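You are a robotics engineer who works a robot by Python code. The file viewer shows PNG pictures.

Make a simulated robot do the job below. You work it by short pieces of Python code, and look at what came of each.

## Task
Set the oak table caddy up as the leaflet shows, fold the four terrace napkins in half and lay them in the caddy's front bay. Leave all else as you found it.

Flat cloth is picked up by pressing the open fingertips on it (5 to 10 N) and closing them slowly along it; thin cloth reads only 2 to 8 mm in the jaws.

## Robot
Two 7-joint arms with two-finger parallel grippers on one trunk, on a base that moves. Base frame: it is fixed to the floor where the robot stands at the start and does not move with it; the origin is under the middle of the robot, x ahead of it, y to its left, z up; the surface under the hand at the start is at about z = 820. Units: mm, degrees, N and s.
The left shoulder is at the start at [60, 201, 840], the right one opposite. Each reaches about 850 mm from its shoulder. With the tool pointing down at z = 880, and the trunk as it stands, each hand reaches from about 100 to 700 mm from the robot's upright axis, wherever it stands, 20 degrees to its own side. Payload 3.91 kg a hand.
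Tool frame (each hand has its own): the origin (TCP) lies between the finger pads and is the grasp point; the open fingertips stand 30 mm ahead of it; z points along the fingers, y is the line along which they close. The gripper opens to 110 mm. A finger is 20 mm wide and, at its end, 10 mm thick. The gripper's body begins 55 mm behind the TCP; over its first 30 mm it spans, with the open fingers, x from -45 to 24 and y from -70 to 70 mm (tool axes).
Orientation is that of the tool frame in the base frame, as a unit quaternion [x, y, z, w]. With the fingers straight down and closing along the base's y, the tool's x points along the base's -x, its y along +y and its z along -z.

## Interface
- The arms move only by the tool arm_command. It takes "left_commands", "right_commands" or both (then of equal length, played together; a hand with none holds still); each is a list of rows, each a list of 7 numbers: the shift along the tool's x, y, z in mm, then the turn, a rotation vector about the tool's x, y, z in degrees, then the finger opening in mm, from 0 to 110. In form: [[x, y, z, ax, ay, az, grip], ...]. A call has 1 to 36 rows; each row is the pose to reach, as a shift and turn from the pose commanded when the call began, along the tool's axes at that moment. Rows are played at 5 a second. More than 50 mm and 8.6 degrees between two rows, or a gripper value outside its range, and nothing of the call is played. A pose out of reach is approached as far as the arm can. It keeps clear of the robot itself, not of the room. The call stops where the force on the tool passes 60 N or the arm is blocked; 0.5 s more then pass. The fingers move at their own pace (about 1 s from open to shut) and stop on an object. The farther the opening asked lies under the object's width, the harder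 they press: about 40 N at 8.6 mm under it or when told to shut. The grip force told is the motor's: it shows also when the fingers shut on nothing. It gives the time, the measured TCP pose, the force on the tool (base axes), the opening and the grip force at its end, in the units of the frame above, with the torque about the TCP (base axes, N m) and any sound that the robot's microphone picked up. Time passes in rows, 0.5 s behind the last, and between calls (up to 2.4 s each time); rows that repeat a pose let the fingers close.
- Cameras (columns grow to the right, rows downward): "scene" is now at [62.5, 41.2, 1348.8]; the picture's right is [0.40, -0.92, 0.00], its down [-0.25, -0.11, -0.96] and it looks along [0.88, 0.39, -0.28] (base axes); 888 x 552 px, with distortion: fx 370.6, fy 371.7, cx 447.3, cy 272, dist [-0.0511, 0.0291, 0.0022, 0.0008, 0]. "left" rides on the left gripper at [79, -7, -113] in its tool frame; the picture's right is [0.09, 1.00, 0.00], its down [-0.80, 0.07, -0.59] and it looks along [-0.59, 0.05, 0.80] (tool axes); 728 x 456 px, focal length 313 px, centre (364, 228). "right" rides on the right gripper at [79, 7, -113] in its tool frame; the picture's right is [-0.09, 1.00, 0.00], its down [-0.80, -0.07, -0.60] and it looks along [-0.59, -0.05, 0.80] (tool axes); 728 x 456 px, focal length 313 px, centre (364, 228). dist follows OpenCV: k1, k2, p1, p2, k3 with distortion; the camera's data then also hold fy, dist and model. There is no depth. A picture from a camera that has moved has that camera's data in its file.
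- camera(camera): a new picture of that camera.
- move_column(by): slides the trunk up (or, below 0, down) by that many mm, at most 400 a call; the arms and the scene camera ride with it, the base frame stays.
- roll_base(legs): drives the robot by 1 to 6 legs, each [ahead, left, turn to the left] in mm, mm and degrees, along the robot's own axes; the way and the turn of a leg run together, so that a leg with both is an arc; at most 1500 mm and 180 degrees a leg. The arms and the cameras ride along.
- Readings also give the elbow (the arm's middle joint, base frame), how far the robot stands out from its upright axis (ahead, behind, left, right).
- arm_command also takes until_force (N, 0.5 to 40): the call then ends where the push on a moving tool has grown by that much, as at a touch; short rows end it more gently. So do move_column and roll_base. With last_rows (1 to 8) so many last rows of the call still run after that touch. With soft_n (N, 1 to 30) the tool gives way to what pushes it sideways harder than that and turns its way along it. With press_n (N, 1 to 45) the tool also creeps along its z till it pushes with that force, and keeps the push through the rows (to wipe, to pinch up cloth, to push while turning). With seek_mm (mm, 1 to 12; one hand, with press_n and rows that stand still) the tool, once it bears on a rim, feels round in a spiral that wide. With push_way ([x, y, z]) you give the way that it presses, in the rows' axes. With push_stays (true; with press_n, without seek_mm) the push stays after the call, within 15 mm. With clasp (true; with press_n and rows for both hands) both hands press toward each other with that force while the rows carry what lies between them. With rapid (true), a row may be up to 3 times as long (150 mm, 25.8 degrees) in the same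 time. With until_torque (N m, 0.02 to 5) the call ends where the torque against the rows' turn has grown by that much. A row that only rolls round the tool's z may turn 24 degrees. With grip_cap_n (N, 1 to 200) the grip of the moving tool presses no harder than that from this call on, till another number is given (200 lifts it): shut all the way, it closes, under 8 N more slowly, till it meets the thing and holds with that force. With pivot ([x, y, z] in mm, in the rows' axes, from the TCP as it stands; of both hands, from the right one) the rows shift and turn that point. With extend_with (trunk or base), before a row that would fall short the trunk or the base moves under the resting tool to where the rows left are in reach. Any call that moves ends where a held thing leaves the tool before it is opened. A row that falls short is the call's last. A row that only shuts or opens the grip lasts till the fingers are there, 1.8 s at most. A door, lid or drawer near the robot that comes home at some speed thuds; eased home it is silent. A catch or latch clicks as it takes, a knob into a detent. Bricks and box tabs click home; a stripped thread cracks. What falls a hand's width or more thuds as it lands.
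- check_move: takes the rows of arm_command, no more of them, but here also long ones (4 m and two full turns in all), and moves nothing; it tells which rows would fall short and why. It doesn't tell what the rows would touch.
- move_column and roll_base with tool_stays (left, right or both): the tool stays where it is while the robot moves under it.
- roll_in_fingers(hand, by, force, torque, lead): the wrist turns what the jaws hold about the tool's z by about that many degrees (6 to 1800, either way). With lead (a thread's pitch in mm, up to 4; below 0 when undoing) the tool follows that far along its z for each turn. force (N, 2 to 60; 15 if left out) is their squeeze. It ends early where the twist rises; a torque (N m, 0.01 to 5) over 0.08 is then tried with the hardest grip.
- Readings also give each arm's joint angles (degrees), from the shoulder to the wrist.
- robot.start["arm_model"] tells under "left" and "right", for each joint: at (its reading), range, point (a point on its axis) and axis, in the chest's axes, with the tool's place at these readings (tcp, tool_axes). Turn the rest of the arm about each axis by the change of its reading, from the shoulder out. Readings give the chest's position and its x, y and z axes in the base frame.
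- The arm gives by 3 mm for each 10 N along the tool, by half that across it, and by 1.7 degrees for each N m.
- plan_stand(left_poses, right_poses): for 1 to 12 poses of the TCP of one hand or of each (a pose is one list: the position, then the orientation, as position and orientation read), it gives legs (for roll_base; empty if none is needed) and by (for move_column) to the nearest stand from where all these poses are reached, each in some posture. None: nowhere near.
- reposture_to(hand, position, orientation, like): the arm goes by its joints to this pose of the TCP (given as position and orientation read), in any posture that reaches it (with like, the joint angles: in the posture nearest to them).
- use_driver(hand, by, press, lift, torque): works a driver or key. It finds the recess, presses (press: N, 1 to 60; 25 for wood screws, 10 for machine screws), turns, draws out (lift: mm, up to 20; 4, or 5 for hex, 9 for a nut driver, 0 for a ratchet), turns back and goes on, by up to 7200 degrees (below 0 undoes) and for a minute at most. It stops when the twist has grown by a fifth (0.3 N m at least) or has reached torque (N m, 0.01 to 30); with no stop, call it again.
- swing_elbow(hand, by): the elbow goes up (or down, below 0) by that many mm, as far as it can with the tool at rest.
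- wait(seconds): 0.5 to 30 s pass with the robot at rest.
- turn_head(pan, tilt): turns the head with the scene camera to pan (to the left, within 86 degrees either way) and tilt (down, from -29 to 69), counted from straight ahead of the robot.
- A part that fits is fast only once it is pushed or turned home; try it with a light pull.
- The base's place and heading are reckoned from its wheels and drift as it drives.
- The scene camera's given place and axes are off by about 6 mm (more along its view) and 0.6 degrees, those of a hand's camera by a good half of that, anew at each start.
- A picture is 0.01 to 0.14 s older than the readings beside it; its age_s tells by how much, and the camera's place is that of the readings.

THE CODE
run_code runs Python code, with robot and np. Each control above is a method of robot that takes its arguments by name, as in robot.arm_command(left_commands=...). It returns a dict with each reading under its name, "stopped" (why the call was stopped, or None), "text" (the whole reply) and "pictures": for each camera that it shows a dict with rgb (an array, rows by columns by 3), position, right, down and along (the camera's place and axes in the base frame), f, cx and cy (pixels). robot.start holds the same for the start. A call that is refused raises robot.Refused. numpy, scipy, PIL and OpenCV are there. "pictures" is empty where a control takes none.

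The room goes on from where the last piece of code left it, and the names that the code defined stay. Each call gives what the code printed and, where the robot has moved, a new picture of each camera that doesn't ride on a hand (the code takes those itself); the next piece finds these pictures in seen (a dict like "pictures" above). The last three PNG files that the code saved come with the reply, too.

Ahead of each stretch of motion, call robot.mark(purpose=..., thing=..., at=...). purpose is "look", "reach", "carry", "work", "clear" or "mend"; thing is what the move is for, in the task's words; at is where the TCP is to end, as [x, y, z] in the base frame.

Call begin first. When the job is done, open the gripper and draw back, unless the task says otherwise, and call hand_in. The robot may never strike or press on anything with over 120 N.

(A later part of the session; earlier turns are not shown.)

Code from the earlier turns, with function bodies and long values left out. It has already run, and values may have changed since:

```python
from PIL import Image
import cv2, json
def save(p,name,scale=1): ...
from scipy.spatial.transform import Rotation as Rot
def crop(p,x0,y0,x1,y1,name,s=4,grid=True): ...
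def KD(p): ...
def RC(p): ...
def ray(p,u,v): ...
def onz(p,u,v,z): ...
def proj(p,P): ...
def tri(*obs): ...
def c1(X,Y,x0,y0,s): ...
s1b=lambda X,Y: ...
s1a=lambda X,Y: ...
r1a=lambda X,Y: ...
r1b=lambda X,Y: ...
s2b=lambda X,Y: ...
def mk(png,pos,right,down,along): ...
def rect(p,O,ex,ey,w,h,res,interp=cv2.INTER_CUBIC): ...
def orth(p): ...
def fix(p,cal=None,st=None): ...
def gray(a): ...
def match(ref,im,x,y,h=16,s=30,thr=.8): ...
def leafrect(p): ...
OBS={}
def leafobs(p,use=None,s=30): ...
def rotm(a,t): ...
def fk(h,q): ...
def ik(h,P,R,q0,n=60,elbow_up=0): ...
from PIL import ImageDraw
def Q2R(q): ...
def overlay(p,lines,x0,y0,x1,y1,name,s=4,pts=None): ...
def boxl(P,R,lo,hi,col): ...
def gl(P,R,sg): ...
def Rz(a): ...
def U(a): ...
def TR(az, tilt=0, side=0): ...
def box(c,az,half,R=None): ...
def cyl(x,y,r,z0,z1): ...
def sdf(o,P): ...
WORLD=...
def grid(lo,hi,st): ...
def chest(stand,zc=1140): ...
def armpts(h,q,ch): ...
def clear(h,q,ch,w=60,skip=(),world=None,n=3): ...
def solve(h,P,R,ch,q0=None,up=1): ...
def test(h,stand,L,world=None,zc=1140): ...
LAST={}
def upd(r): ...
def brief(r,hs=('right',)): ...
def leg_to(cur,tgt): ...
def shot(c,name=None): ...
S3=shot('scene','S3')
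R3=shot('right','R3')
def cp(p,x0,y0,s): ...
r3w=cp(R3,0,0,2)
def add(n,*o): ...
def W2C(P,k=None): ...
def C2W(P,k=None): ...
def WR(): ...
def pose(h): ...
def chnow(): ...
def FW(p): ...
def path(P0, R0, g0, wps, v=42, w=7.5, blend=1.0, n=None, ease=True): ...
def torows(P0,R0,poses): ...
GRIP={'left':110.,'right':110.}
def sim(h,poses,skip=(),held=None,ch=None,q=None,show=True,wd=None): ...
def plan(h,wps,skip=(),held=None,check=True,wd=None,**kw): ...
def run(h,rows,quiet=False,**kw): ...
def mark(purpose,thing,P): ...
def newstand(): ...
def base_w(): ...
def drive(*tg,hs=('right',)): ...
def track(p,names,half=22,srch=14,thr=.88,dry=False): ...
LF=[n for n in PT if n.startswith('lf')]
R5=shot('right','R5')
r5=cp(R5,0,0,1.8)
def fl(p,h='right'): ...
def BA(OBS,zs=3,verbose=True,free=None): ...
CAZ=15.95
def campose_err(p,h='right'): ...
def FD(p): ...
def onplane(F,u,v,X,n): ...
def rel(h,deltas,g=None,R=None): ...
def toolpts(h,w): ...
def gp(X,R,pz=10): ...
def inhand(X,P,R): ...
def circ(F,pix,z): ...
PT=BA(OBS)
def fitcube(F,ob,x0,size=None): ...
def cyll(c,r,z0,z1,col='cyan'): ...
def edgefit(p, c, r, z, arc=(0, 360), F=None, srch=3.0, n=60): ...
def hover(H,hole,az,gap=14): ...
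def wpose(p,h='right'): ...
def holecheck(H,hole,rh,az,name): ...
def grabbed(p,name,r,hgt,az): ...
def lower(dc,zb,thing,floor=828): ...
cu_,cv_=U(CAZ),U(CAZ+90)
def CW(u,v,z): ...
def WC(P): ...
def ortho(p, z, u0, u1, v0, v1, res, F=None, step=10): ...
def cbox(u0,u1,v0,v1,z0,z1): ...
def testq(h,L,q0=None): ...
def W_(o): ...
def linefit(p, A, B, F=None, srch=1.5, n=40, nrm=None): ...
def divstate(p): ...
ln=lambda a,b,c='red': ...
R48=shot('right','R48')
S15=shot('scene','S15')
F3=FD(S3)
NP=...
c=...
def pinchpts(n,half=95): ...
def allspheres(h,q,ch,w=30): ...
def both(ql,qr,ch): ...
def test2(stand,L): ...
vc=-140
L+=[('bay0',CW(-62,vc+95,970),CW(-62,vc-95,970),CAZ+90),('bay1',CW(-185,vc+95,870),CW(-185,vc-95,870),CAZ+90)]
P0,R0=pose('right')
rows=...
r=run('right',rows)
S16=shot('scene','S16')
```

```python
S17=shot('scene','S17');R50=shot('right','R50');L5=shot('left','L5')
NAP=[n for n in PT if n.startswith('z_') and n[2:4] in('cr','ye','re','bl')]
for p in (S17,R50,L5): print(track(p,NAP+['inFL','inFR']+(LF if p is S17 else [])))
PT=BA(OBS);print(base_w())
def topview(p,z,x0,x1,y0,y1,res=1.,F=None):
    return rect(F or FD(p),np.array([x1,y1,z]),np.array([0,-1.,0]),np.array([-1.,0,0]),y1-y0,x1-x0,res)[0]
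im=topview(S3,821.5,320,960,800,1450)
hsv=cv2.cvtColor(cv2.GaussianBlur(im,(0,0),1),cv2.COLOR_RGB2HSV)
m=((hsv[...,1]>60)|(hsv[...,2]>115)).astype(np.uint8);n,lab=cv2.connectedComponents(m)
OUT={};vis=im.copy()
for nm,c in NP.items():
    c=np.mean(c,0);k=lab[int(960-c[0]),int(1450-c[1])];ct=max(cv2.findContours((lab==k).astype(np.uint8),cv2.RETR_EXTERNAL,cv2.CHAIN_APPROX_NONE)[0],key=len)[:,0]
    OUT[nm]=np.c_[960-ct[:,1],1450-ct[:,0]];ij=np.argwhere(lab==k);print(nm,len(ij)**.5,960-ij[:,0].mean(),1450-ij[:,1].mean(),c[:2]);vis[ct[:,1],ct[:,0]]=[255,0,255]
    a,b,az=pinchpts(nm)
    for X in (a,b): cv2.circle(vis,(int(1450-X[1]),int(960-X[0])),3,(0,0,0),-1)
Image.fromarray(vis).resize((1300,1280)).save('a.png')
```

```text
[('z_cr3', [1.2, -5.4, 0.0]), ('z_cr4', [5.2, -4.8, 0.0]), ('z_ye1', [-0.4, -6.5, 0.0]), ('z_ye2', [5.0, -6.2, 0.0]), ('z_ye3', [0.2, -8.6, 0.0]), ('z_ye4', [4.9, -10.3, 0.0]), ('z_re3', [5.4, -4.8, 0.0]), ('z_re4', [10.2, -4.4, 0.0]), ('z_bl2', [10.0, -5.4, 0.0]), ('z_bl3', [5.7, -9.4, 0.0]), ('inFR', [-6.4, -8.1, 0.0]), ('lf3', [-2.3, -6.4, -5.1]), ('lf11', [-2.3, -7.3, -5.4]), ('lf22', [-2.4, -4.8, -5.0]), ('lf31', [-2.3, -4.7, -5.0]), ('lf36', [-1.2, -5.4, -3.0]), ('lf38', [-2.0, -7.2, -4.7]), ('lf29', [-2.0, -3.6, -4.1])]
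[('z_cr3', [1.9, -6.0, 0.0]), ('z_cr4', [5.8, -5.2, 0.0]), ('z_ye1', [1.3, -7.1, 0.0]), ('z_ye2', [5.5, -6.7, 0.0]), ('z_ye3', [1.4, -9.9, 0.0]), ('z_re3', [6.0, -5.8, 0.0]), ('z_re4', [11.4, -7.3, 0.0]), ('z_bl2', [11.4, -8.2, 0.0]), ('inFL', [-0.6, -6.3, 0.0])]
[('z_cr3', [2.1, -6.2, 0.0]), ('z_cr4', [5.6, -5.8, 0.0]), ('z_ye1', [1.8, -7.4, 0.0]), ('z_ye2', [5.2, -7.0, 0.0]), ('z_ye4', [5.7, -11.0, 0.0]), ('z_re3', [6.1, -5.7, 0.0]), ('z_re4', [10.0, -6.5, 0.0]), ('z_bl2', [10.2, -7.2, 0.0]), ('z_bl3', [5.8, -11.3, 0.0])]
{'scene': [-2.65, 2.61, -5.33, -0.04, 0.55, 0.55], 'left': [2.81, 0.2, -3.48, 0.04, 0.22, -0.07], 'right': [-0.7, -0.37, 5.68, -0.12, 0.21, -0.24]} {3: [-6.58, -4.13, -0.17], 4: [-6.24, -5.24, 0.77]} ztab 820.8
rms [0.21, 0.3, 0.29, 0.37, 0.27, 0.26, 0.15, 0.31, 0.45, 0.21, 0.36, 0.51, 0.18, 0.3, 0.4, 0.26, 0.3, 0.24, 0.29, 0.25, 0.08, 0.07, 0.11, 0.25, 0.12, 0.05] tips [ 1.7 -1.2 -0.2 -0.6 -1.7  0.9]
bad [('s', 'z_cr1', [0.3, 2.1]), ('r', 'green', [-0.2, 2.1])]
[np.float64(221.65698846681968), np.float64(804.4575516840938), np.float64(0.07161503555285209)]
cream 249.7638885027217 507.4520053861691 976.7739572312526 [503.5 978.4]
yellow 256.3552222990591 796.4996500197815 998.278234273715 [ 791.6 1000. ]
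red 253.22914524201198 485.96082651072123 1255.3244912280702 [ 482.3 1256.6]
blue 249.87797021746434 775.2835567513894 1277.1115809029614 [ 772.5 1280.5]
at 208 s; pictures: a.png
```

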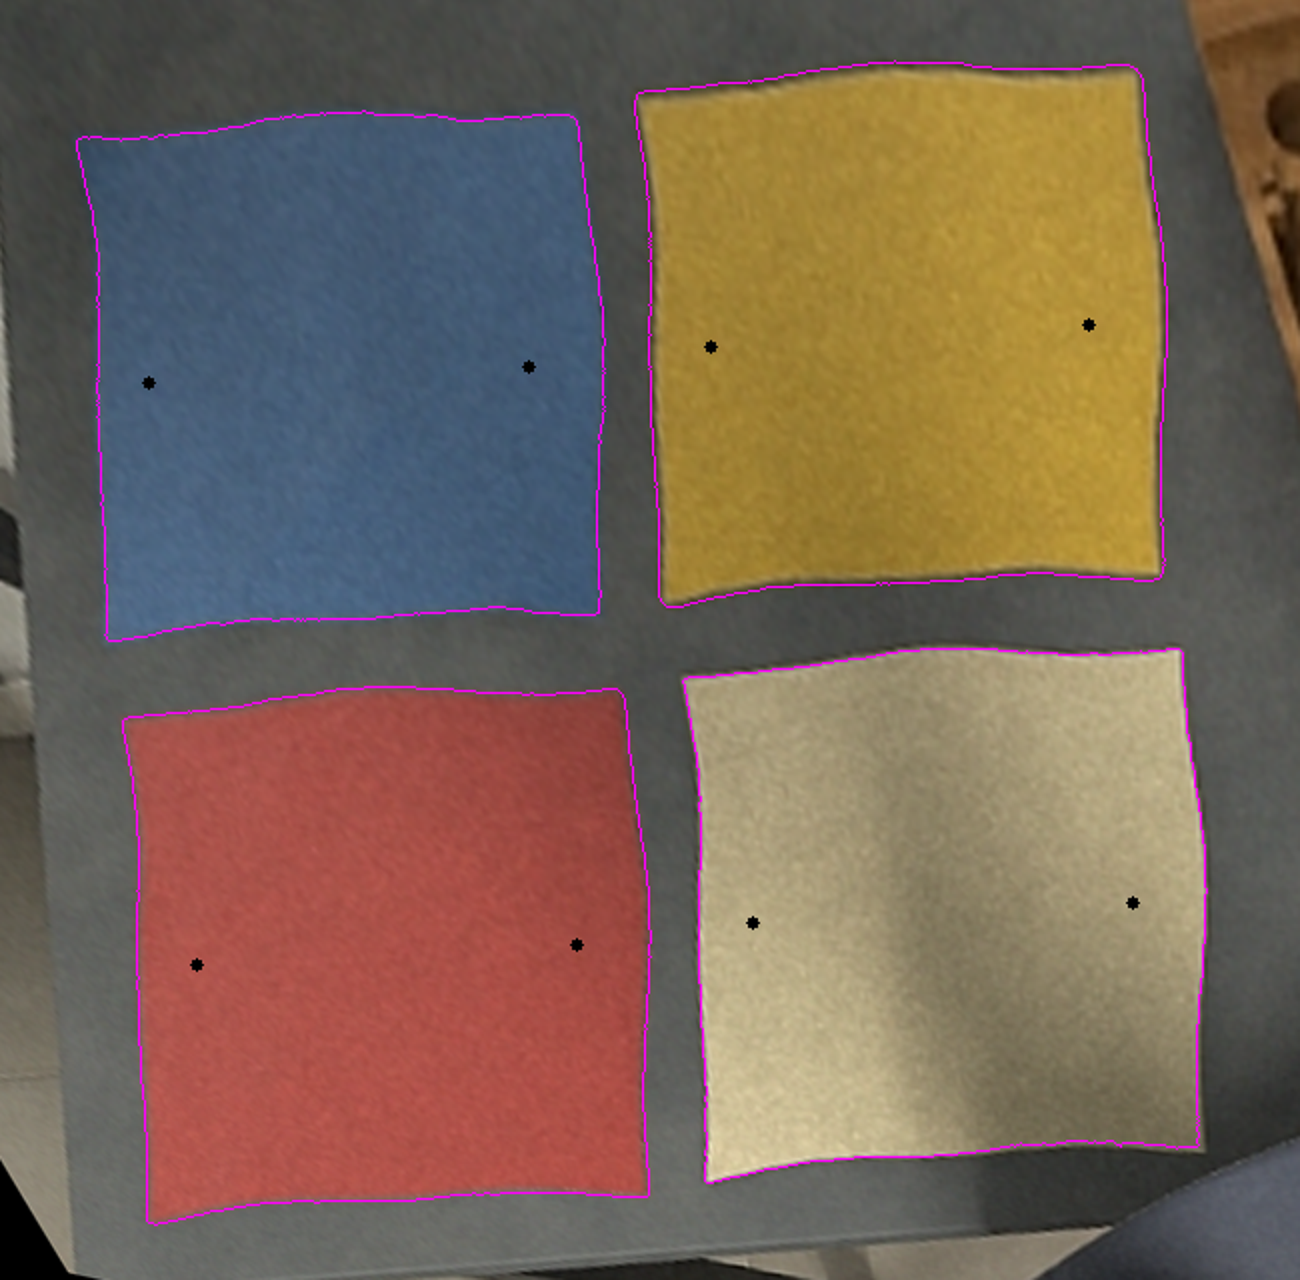

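```python
def plan2(wl,wr,skip=('table','floor'),check=True,n=None,**kw):
    (Pl,Rl),(Pr,Rr)=pose('left'),pose('right')
    a=path(Pl,Rl,GRIP['left'],wl,**kw);b=path(Pr,Rr,GRIP['right'],wr,**kw);n=n or max(len(a),len(b))
    a=path(Pl,Rl,GRIP['left'],wl,n=n,**kw);b=path(Pr,Rr,GRIP['right'],wr,n=n,**kw)
    return chk2(a,b,skip,check)
def chk2(a,b,skip=('table','floor'),check=True):
    (Pl,Rl),(Pr,Rr)=pose('left'),pose('right');rl,rr=torows(Pl,Rl,a),torows(Pr,Rr,b)
    if check:
        sim('left',a,skip);sim('right',b,skip);ch=chnow();ql,qr=np.array(LAST['left_joint angles']),np.array(LAST['right_joint angles']);o=[]
        for (P1,R1_,_),(P2,R2_,_) in zip(a,b):
            ql=ik('left',ch[1].T@(P1-ch[0]),ch[1].T@R1_,ql,n=25)[0];qr=ik('right',ch[1].T@(P2-ch[0]),ch[1].T@R2_,qr,n=25)[0];o.append(both(ql,qr,ch))
        print('arm-arm, plate',np.min(o,0),'|',robot.check_move(left_commands=rl,right_commands=rr)['text'][:500])
    return rl,rr
def run2(rows,**kw):
    r=upd(robot.arm_command(left_commands=rows[0],right_commands=rows[1],**kw));GRIP['left']=rows[0][-1][6];GRIP['right']=rows[1][-1][6]
    brief(r,('left','right'));print('  world',pose('left')[0],pose('right')[0]);return r
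def pinchpts(n,half=95):
    c=np.array(NP[n]);a=(c[0]+c[3])/2;b=(c[1]+c[2])/2;m=(a+b)/2+[2,-1,0];m[2]=821;d=(b-a)/np.linalg.norm(b-a);d[2]=0;return m+d*half,m-d*half,np.degrees(np.arctan2(d[1],d[0]))
a,b,az=pinchpts('cream');print(a,b,az)
W0=48.
rows=plan2([(a+[25,25,200],TR(az-180+15),60),(a+[0,0,85],TR(az-180),W0),(a+[0,0,45],None,W0,20)],[(b+[30,-5,190],TR(az-12),W0),(b+[0,0,85],TR(az),W0),(b+[0,0,45],None,W0,20)],blend=.8)
```

```text
[ 500.2 1072.3  821. ] [510.9 882.6 821. ] 93.20237466536015
left 16 rows; ik err 0.2 q end [-13  47 -39 138 -70  -8 -31] min j4 86 min|j6| 4 [(96, 15, 'body', 'table'), (121, 15, 'wrist', 'table'), (148, 15, 'cam', 'table'), (195, 15, 'fore', 'table'), (267, 0, 'upper', 'table'), (280, 15, 'body', 'wf')]
right 16 rows; ik err 0.2 q end [-52  64  -7 112 -21  21 -24] min j4 87 min|j6| 21 [(96, 15, 'body', 'table'), (113, 9, 'cam', 'leaflet'), (121, 15, 'wrist', 'table'), (128, 15, 'body', 'wf'), (128, 15, 'body', 'wl'), (142, 11, 'fing', 'wf')]
arm-arm, plate [93 28] | every row is in reach
at 208 s; pictures: scene
```

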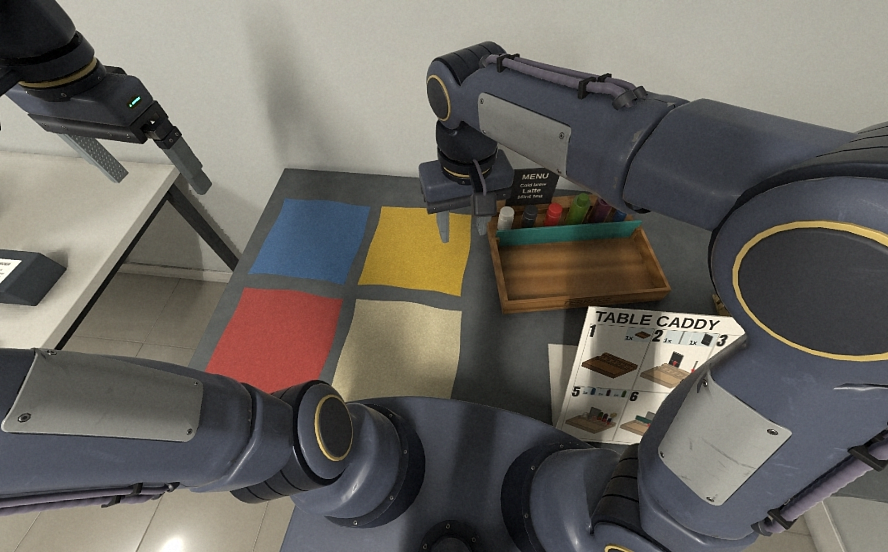

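```python
rows=plan2([(a+[25,25,200],TR(az-180+15),60),(a+[0,0,85],TR(az-180),W0),(a+[0,0,41],None,W0,18)],[(b+[30,-5,190],TR(az-12),W0),(b+[0,0,85],TR(az),W0),(b+[0,0,41],None,W0,18)],blend=.8,check=False)
mark("reach","cream napkin",b+[0,0,31])
r=run2(rows)
def duo(name,s=1):
    L=shot('left');R=shot('right');Image.fromarray(np.hstack([L['rgb'][:300],R['rgb'][:300]])).save(name);return L,R
Lp,Rp_=duo('a.png')
for h in('left','right'): print(h,np.round(pose(h)[1]*1000))
```

```text
t 212.5 stopped: None base [227.9, 809.7, -0.7] chest z 1142.8
  left [509.1, 1073.3, 862.3] [0.692, 0.722, 0.0, 0.0] F [0.2, 0.0, 0.2] T [0.01, 0.03, 0.01] w 47.2 0.1 q [-15.5, 49.3, -42.2, 138.1, -69.8, -11.9, -30.5]
  right [517.8, 884.0, 861.5] [0.72, -0.694, 0.001, 0.001] F [-0.2, -0.7, -0.2] T [0.1, -0.04, 0.01] w 46.8 0.0 q [-52.2, 65.0, -6.2, 111.7, -22.6, 20.2, -21.8]
   left joints allow a turn about the tool's z of : [140.0, -100.0]
   right joints allow a turn about the tool's z of : [270.0, -190.0]
   stops so far : 1
  world [ 499.3 1071.8  862.3] [510.5 882.7 861.5]
left [[  -56.   998.     0.]
 [  998.    56.     0.]
 [    0.     0. -1000.]]
right [[   50.  -999.     0.]
 [ -999.   -50.    -3.]
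 [    3.     0. -1000.]]
at 213 s; pictures: scene, a.png
```

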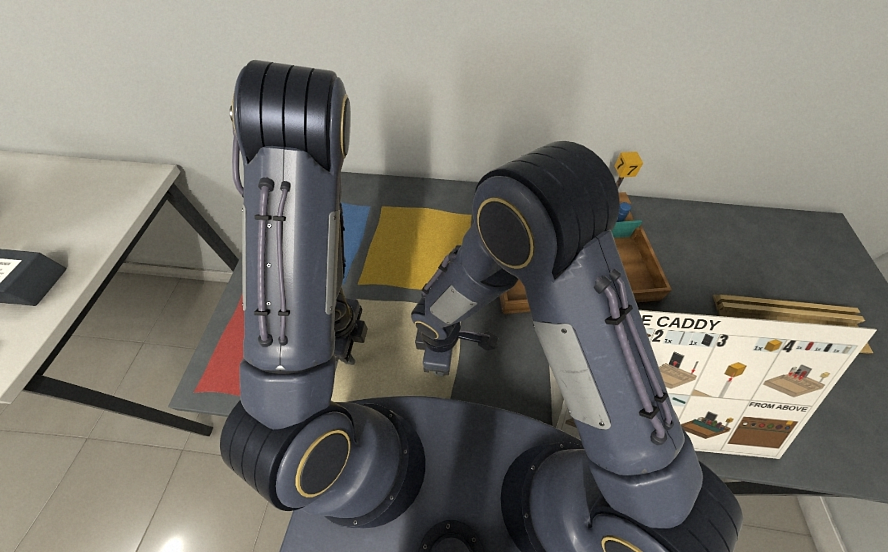

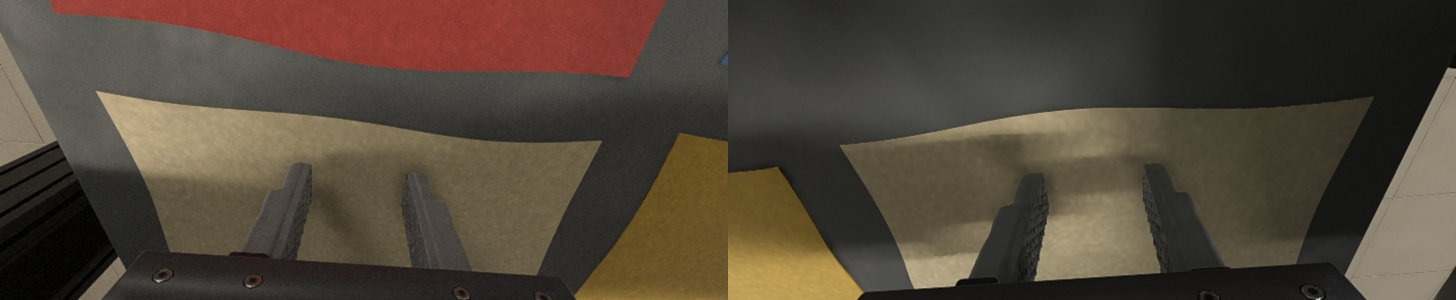

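```python
def cornerinfo(p,h,pix):
    P,R=wpose(p,h);X=[inhand(onz(FW(p),u,v,822),P,R) for u,v in pix];print(h,'corners in tool',X[0][:2],X[1][:2],'mid y %.1f'%((X[0][1]+X[1][1])/2))
cornerinfo(Lp,'left',[(96,91),(601,141)]);cornerinfo(Rp_,'right',[(840-728,145),(1373-728,97)])
def pinch(w0,dz=(4,7),still=5,F=7,dl=(0,0),dr=(0,0)):
    def rows(d):
        z=dz[-1];return [[d[0],d[1],a,0,0,0,w0] for a in dz]+[[d[0],d[1],z,0,0,0,w0]]*still+[[d[0],d[1],z,0,0,0,float(g)] for g in np.linspace(w0,0,10)[1:]]+[[d[0],d[1],z,0,0,0,0.]]*2
    return run2((rows(dl),rows(dr)),press_n=F)
mark("work","cream napkin",b+[0,0,31])
r=pinch(47.)
Lp,Rp_=duo('a.png')
```

```text
left corners in tool [  34.2 -125.7] [ 31.6 121.2] mid y -2.3
right corners in tool [  28.4 -121.6] [ 27.9 127.6] mid y 3.0
t 219.4 stopped: None base [227.9, 809.8, -0.7] chest z 1142.9
  left [508.6, 1072.7, 851.1] [0.691, 0.723, 0.001, -0.002] F [0.6, 0.1, 2.8] T [-0.03, -0.03, -0.01] w 0.0 30.5 q [-16.6, 53.8, -43.7, 137.3, -65.4, -15.4, -33.0]
  right [517.5, 883.6, 851.6] [0.722, -0.691, -0.001, 0.001] F [0.2, 0.2, 3.1] T [0.11, 0.0, 0.02] w 1.8 40.3 q [-51.7, 66.6, -6.3, 111.3, -23.1, 18.8, -21.9]
   left_mean force : [0.25, 0.0, 6.97]
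   right_mean force : [-0.3, -0.6, 7.04]
   left joints allow a turn about the tool's z of : [100.0, -90.0]
   right joints allow a turn about the tool's z of : [70.0, -190.0]
   stops so far : 1
  world [ 498.8 1071.2  851.1] [510.2 882.3 851.6]
at 220 s; pictures: scene, a.png
```

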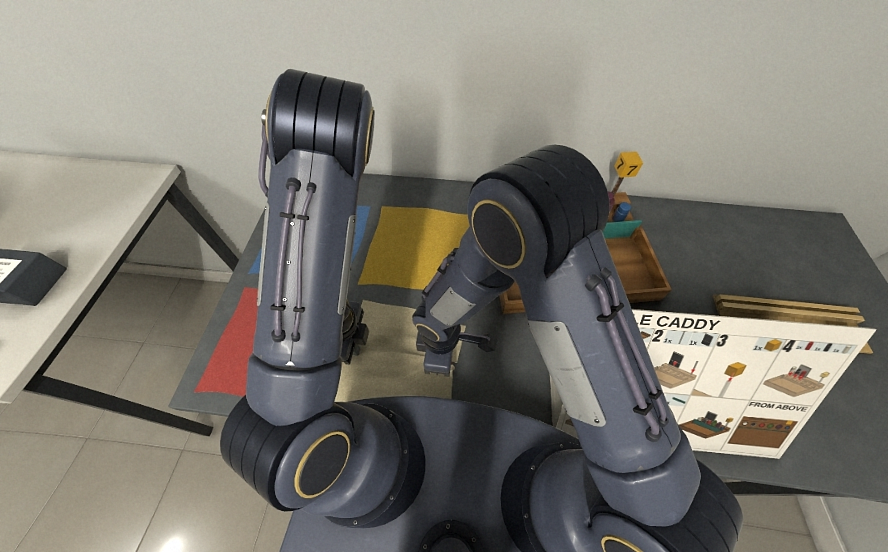

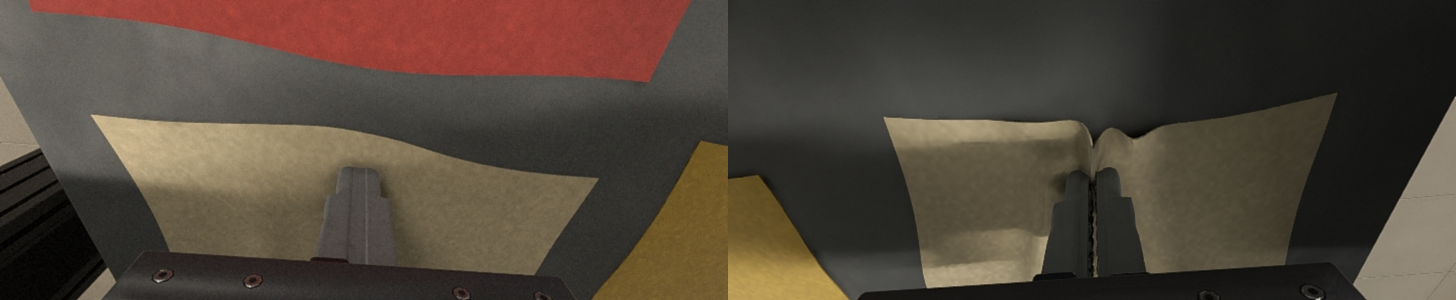

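```python
cornerinfo(Lp,'left',[(91,114),(599,178)]);cornerinfo(Rp_,'right',[(884-728,117),(1337-728,93)])
crop(Lp,240,90,480,280,'a.png',4);crop(Rp_,260,90,500,290,'b.png',4)
S18=shot('scene');crop(S18,310,280,500,410,'c.png',6)
```

```text
left corners in tool [  27.1 -123.5] [ 16.4 121.5] mid y -1.0
right corners in tool [ 41.8 -86.8] [ 34.  104.1] mid y 8.7
at 223 s; pictures: a.png, b.png, c.png
```

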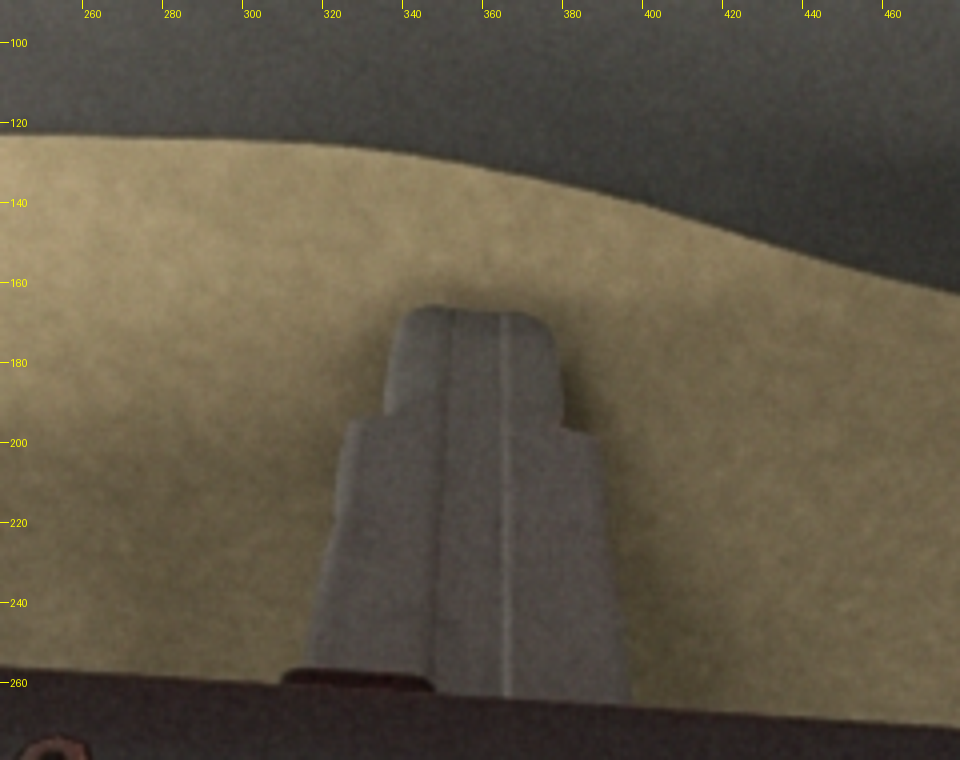

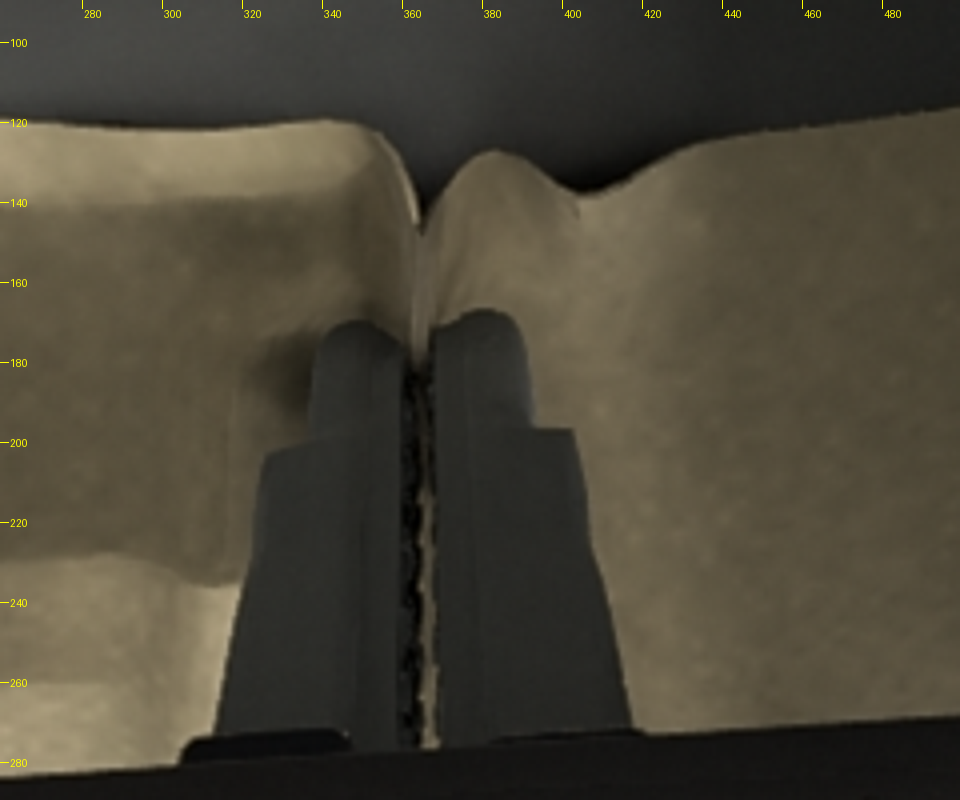

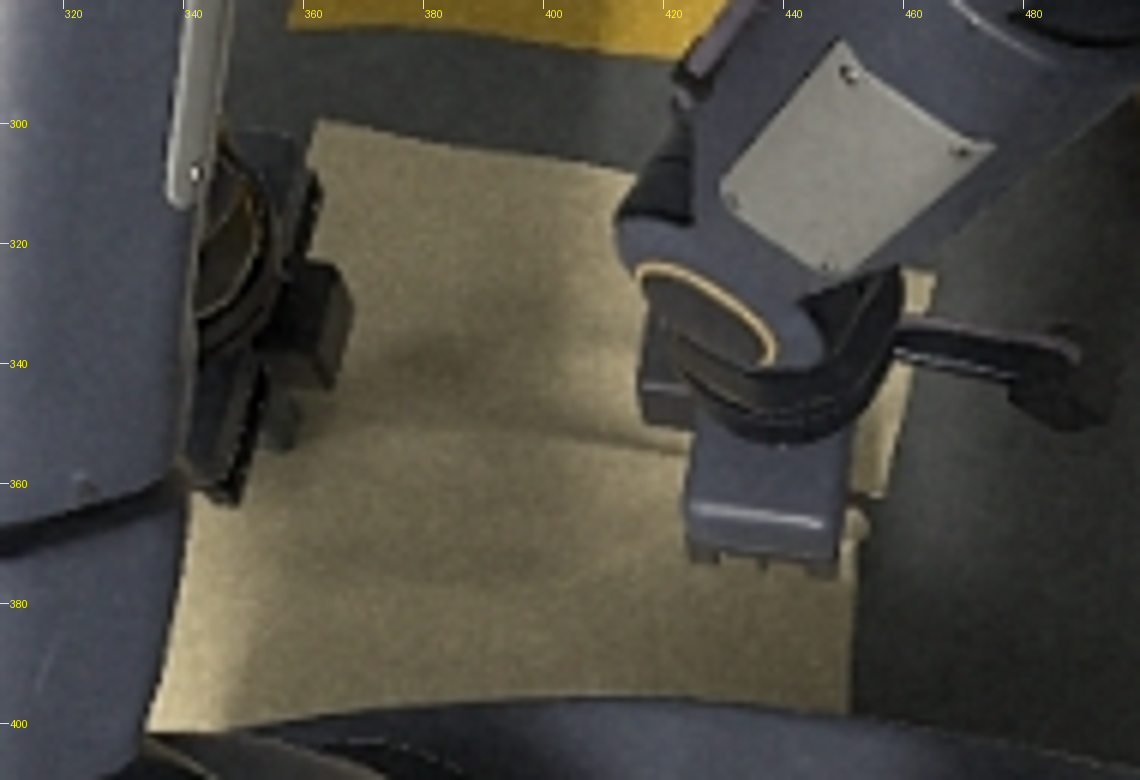

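```python
mark("mend","cream napkin",pose('left')[0])
def pinch1(h,w0,F=9,d=(0,0),n=14,lift=5):
    R1_=[[d[0]/2,d[1]/2,-lift,0,0,0,0.],[d[0],d[1],-lift,0,0,0,w0]]
    run(h,R1_,quiet=True)
    rows=[[0,0,lift-1,0,0,0,w0]]*6+[[0,0,lift-1,0,0,0,float(g)] for g in np.linspace(w0,0,n+1)[1:]]+[[0,0,lift-1,0,0,0,0.]]*2
    return run(h,rows,press_n=F)
r=pinch1('left',50.,d=(-6,-2))
Lp,Rp_=duo('a.png')
```

```text
t 232.6 stopped: None base [227.9, 809.7, -0.7] chest z 1142.9
  left [507.2, 1066.9, 851.0] [0.692, 0.722, 0.003, 0.001] F [0.8, -1.2, 10.8] T [0.03, 0.01, 0.01] w 1.8 39.9 q [-18.1, 54.8, -44.2, 138.0, -63.0, -16.8, -34.3]
   left_mean force : [0.44, 0.06, 9.35]
   right_mean force : [-0.32, 0.34, 5.85]
   left joints allow a turn about the tool's z of : [80.0, -80.0]
   stops so far : 1
  world [ 497.5 1065.4  851. ] elbow [557.0, 993.0, 1356.0]
at 233 s; pictures: scene, a.png
```

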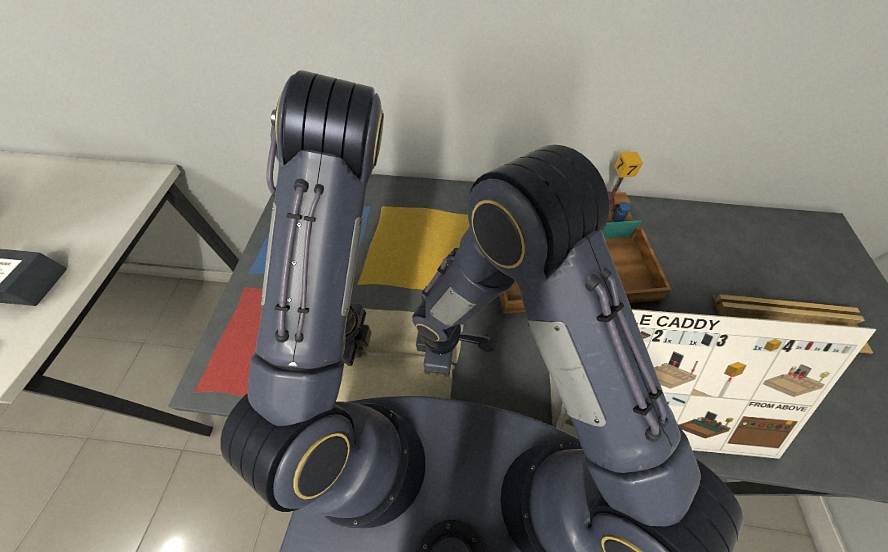

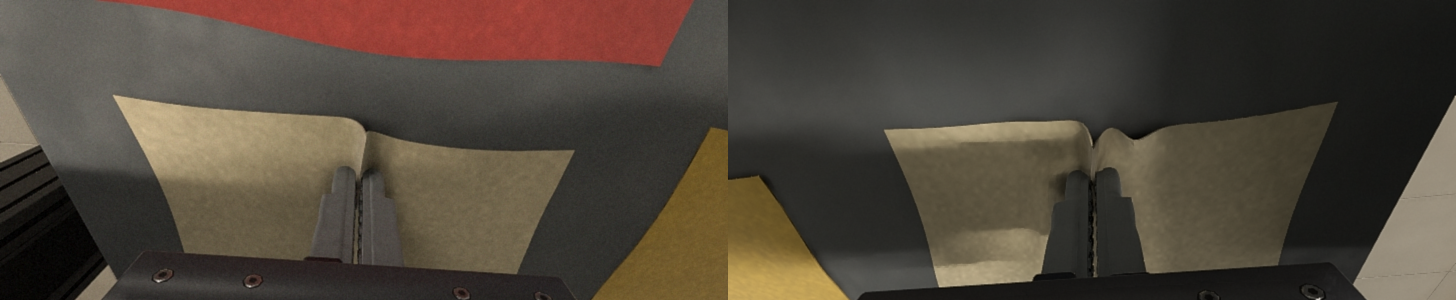

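```python
cornerinfo(Lp,'left',[(113,95),(574,150)]);cornerinfo(Rp_,'right',[(884-728,129),(1338-728,101)])
for p,h,nm in ((Lp,'left','a.png'),(Rp_,'right','b.png')):
    P,R=wpose(p,h);O_=P+R@[70,-130,0];O_[2]=822
    im=Image.fromarray(rect(FW(p),O_,R[:,1]*[1,1,0],-R[:,0]*[1,1,0],260,130,.2)[0]);d=ImageDraw.Draw(im)
    for y in range(-120,130,20): d.line([(y+130)*5,0,(y+130)*5,10],fill='yellow');d.text(((y+130)*5+2,10),str(y),fill='yellow')
    im.save(nm)
```

```text
left corners in tool [  36.6 -109.8] [ 29.6 101.9] mid y -4.0
right corners in tool [ 36.8 -89.2] [ 30.7 105.7] mid y 8.2
at 233 s; pictures: a.png, b.png
```

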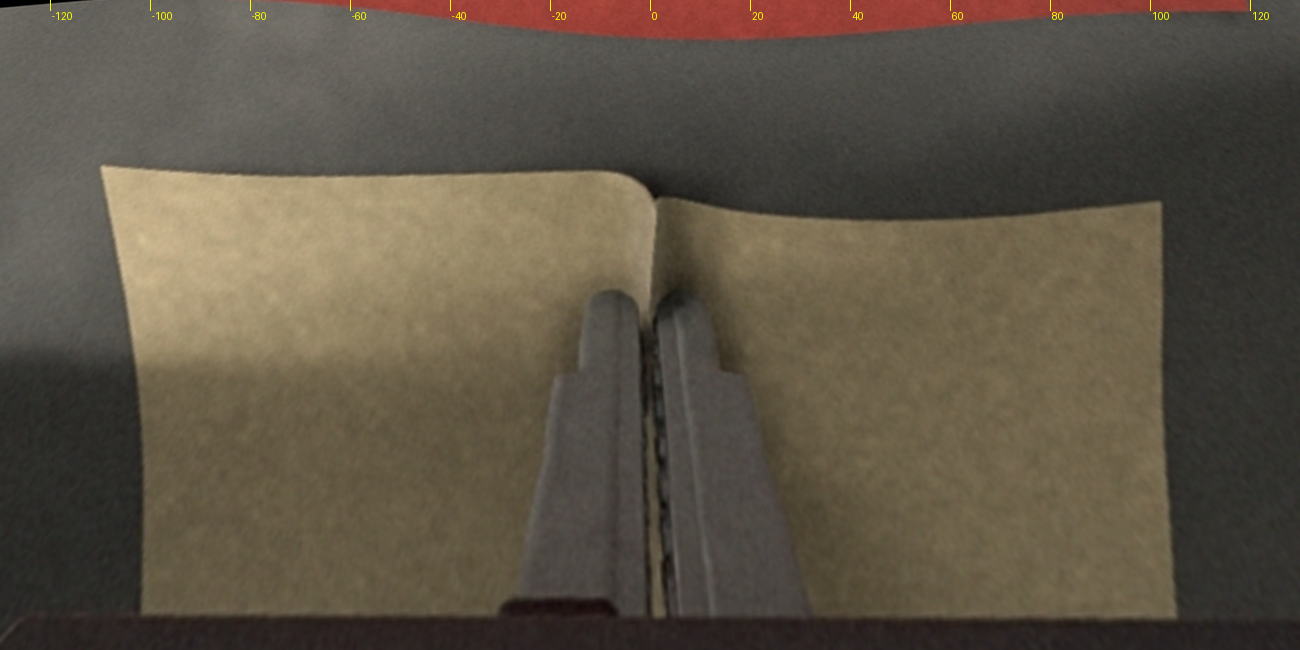

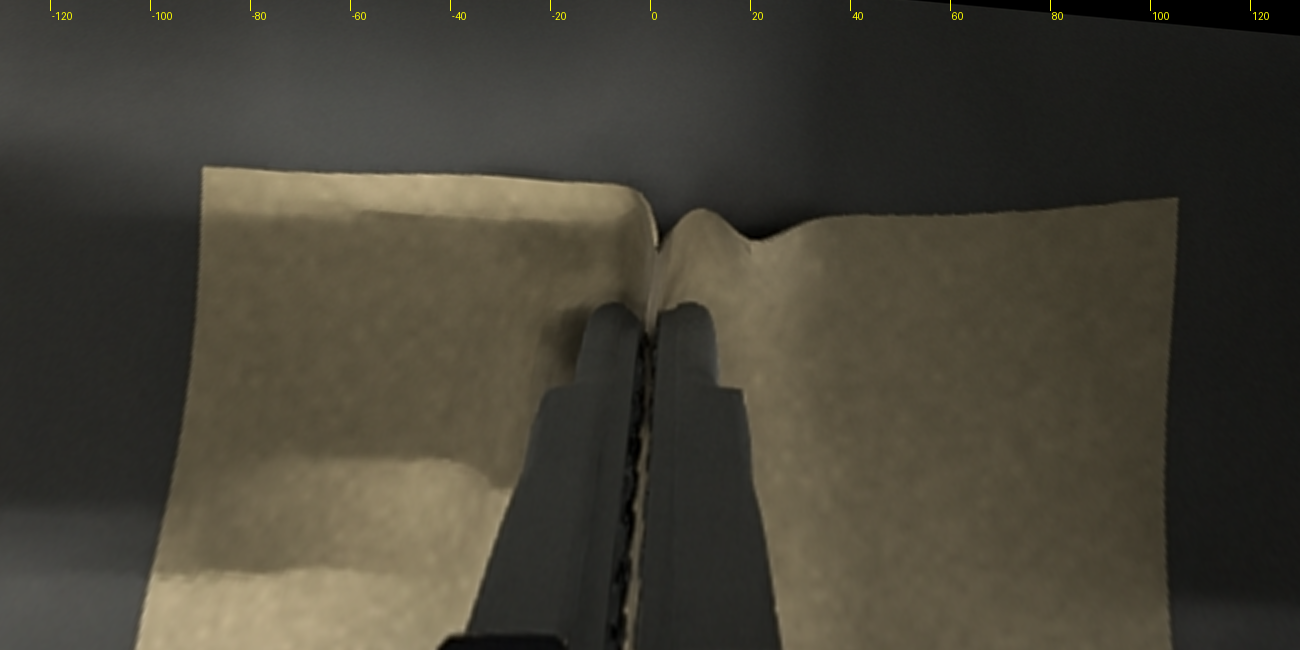

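```python
def pairpath(wps,**kw):
    # wps: (midpoint of the two TCPs, azimuth right->left, half spacing[, speed]); one path, both hands ride on it
    (Pl,Rl),(Pr,Rr)=pose('left'),pose('right');m=(Pl+Pr)/2;d=Pl-Pr;az=np.degrees(np.arctan2(d[1],d[0]));hs=np.linalg.norm(d[:2])/2
    ps=path(m,Rz(az),hs,[(w[0],Rz(w[1]),w[2])+tuple(w[3:]) for w in wps],**kw);A=[];B=[];N=len(ps)
    for i,(P,R,h) in enumerate(ps):
        k=min(1,(i+1)/min(N,5));out=[]
        for P0,R0,sg,flip in ((Pl,Rl,1,180),(Pr,Rr,-1,0)):
            res=P0-(m+sg*hs*U(az));Rn=R@TR(flip);Re=Rot.from_matrix((Rz(az)@TR(flip)).T@R0).as_rotvec()
            out.append((P+sg*h*R[:,0]+res*(1-k),Rn@Rot.from_rotvec(Re*(1-k)).as_matrix(),0.))
        A.append(out[0]);B.append(out[1])
    return A,B
def pairnow():
    Pl,Pr=pose('left')[0],pose('right')[0];d=Pl-Pr;return (Pl+Pr)/2,np.degrees(np.arctan2(d[1],d[0])),np.linalg.norm(d[:2])/2
m,az0,hs=pairnow();print(m,az0,hs);HS=hs-2
rows=chk2(*pairpath([(m+[0,0,100],az0,HS,16),(m+[25,0,175],az0,HS,24)],blend=.8))
mark("work","cream napkin",pose('right')[0]+[25,0,175])
r=run2(rows);Lp,Rp_=duo('a.png');S19=shot('scene');crop(S19,290,230,520,410,'c.png',5)
```

```text
[503.8 973.7 851.3] 93.95144515541706 91.94155752433184
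left 12 rows; ik err 0.2 q end [ 13   5   8 133 -31  44 -69] min j4 133 min|j6| 2 [(88, 0, 'body', 'table'), (113, 0, 'wrist', 'table'), (140, 0, 'cam', 'table'), (187, 0, 'fore', 'table'), (267, 0, 'upper', 'table'), (273, 0, 'body', 'wf')]
right 12 rows; ik err 0.1 q end [-49  41   1 107 -18  48 -30] min j4 107 min|j6| 20 [(89, 0, 'body', 'table'), (114, 0, 'wrist', 'table'), (119, 0, 'cam', 'leaflet'), (126, 0, 'body', 'wf'), (126, 0, 'body', 'wl'), (141, 0, 'cam', 'table')]
arm-arm, plate [83 25] | every row is in reach
t 235.8 stopped: None base [227.9, 809.7, -0.7] chest z 1142.8
  left [533.2, 1064.6, 1023.6] [0.688, 0.725, -0.003, -0.001] F [0.1, 0.2, 0.1] T [-0.03, 0.01, 0.0] w 1.8 39.9 q [12.0, 5.9, 6.7, 133.2, -30.7, 43.5, -68.5]
  right [541.7, 885.3, 1024.0] [0.725, -0.689, 0.002, -0.002] F [-0.2, -0.9, -0.3] T [0.14, -0.03, 0.01] w 1.8 39.9 q [-49.1, 41.4, 1.0, 107.9, -18.6, 47.6, -29.2]
   left joints allow a turn about the tool's z of : [100.0, -240.0]
   right joints allow a turn about the tool's z of : [220.0, -180.0]
   stops so far : 1
  world [ 523.5 1063.4 1023.6] [ 534.4  884.3 1024. ]
at 236 s; pictures: scene, a.png, c.png
```

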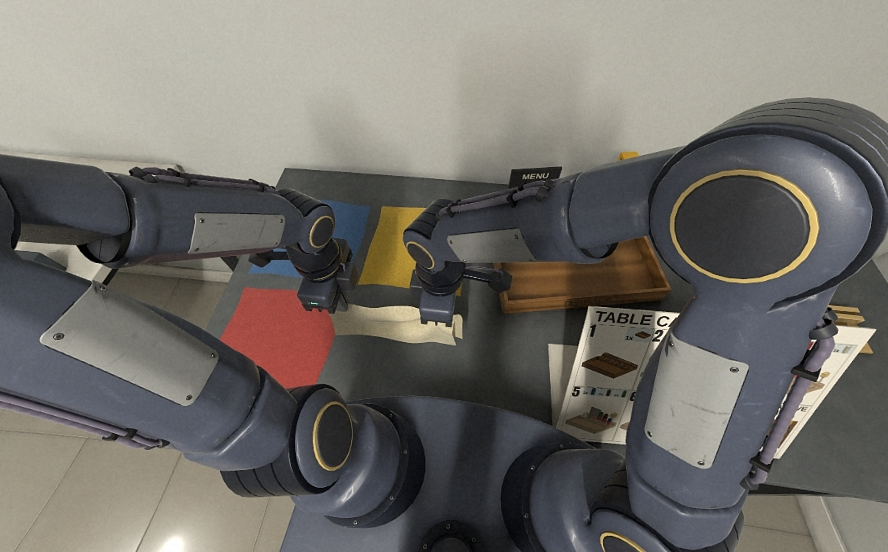

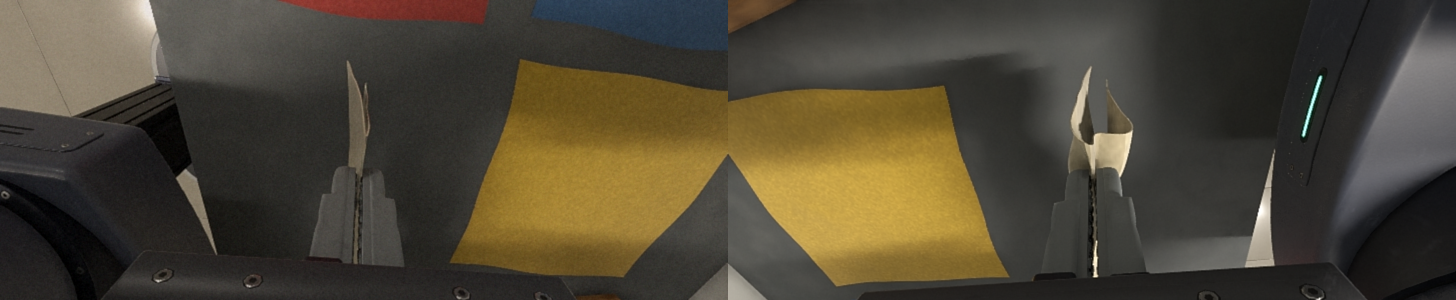

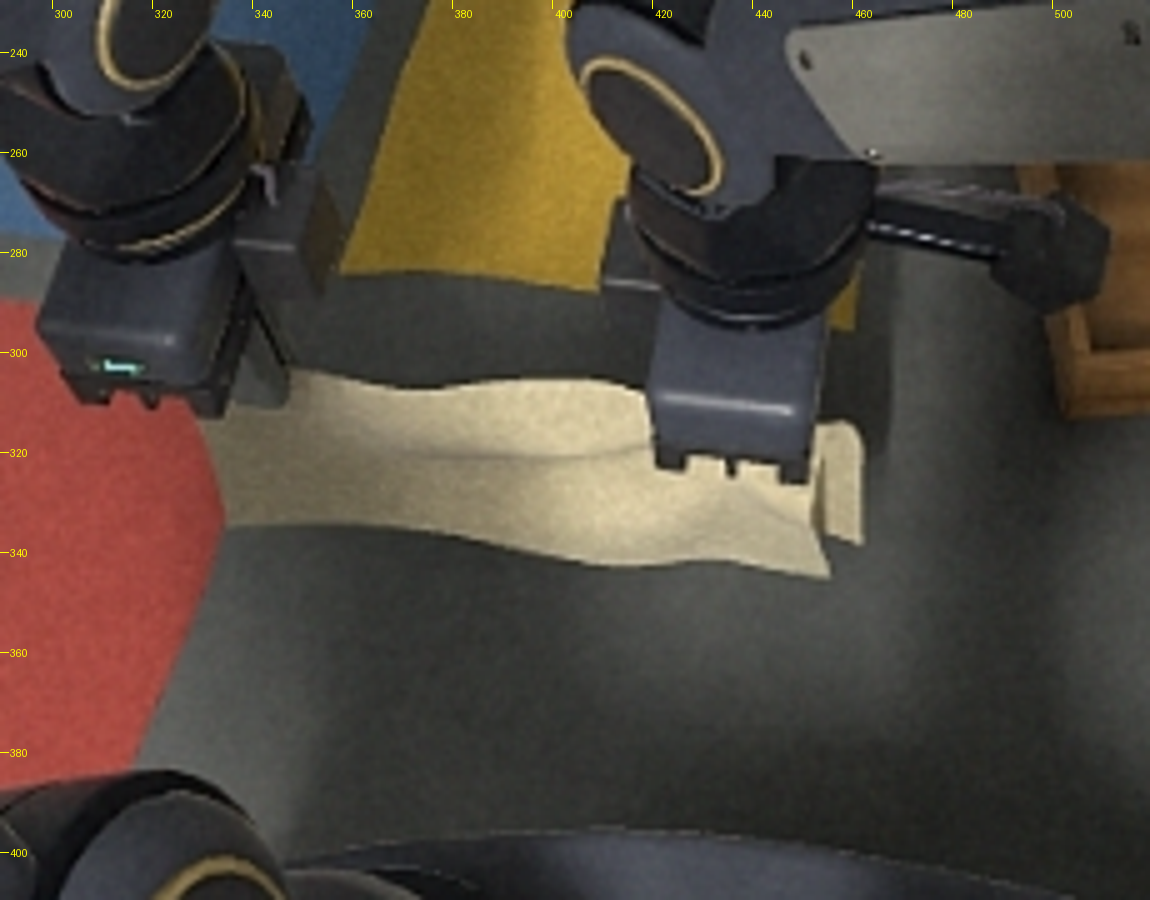

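```python
s19=cp(S19,290,230,5)
for nm,h,p,uv,s in (('R near','right',Rp_,(1106-728,79),s19(830,578)),('R far','right',Rp_,(1091-728,65),s19(863,545)),('L near','left',Lp,(348,60),s19(226,526))):
    X,e=tri((FW(p),)+uv,W_(s));P,R=wpose(p,h);print(nm,X,e,'tool',inhand(X,P,R))
VC=-146
m,az0,hs=pairnow()
T0=CW(-66,VC,831+104+30+8)
A,B=pairpath([([740,900,1035],100,HS),(CW(-100,VC+25,1030),CAZ+90,HS),(CW(-70,VC,1005),CAZ+90,HS,22),(T0,CAZ+90,HS,14)],blend=.9,v=36)
rows=chk2(A,B)
```

```text
R near [526.4 855.7 888.9] [0.2, 0.2] tool [ 27.5  12.  135.1]
R far [536.7 844.4 903.2] [0.0, 0.0] tool [ 39.5   2.4 120.8]
L near [ 506.5 1104.5  876.7] [0.2, 0.2] tool [ 41.3 -13.3 146.6]
left 20 rows; ik err 0.1 q end [-24  78  10  39 -29  76 -37] min j4 39 min|j6| 44 [(46, 19, 'fing', 'black'), (52, 19, 'fing', 'divider'), (60, 19, 'fing', 'white'), (65, 19, 'body', 'card'), (65, 19, 'fing', 'red'), (91, 19, 'fing', 'row')]
right 20 rows; ik err 0.1 q end [   4   62    1   48  -22   70 -102] min j4 48 min|j6| 49 [(33, 19, 'fing', 'purple'), (39, 19, 'fing', 'purpleneck'), (42, 19, 'body', 'cube'), (50, 19, 'fing', 'green'), (52, 19, 'fing', 'divider'), (57, 19, 'fing', 'greenneck')]
arm-arm, plate [ 80 110] | every row is in reach
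at 236 s; pictures: scene
```

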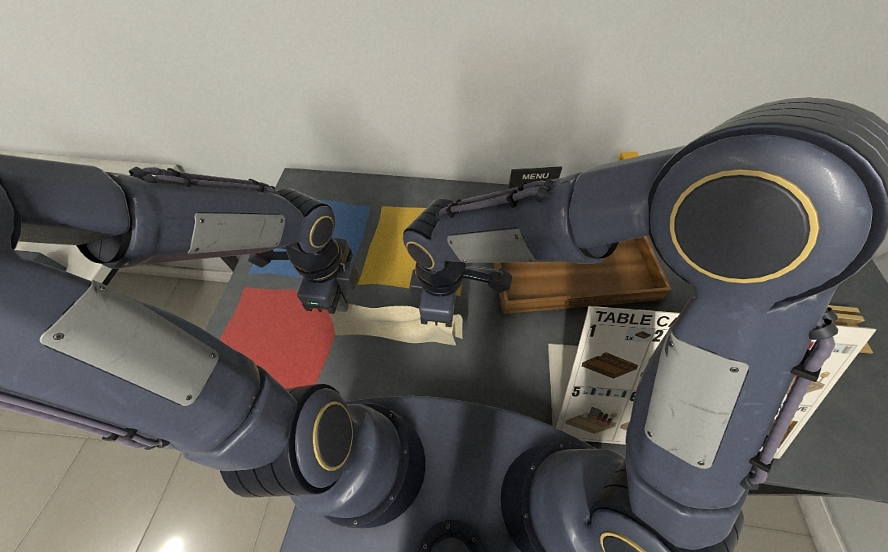

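```python
T0=CW(-63,VC,831+147+5)
A,B=pairpath([([735,905,1045],100,HS),(CW(-105,VC+20,1040),CAZ+90,HS),(CW(-72,VC,1012),CAZ+90,HS,22),(T0,CAZ+90,HS,14)],blend=.9,v=34)
rows=chk2(A,B)
mark("carry","cream napkin",B[-1][0])
r=run2(rows);Lp,Rp_=duo('a.png');print(WC(pose('left')[0]),WC(pose('right')[0]))
```

```text
left 21 rows; ik err 0.1 q end [-24  78  10  37 -29  77 -37] min j4 37 min|j6| 44 [(52, 20, 'fing', 'black'), (62, 20, 'fing', 'divider'), (64, 20, 'fing', 'white'), (69, 20, 'body', 'card'), (69, 20, 'fing', 'red'), (93, 20, 'fing', 'card')]
right 21 rows; ik err 0.1 q end [   4   62    1   46  -22   72 -103] min j4 46 min|j6| 49 [(36, 20, 'fing', 'purple'), (37, 20, 'fing', 'purpleneck'), (45, 20, 'body', 'cube'), (52, 20, 'fing', 'green'), (56, 20, 'fing', 'greenneck'), (62, 20, 'fing', 'divider')]
arm-arm, plate [ 80 109] | every row is in reach
t 241.5 stopped: None base [227.9, 809.7, -0.7] chest z 1143.4
  left [836.0, 718.9, 983.8] [0.608, 0.794, 0.002, -0.002] F [0.0, 0.1, 0.1] T [-0.02, 0.0, -0.03] w 1.8 39.9 q [-24.6, 76.8, 9.5, 38.4, -28.0, 76.7, -37.2]
  right [884.1, 546.0, 981.3] [0.794, -0.607, -0.001, 0.001] F [0.0, -0.6, -0.2] T [0.09, -0.02, -0.02] w 1.8 39.4 q [3.5, 62.0, 0.5, 46.5, -21.7, 71.7, -102.3]
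   left joints allow a turn about the tool's z of : [140.0, -220.0]
   right joints allow a turn about the tool's z of : [300.0, -70.0]
   stops so far : 1
  world [830.9 721.9 983.8] [881.3 549.6 981.3]
[-61.8 -55.1 983.8] [ -60.7 -234.6  981.3]
at 241 s; pictures: scene, a.png
```

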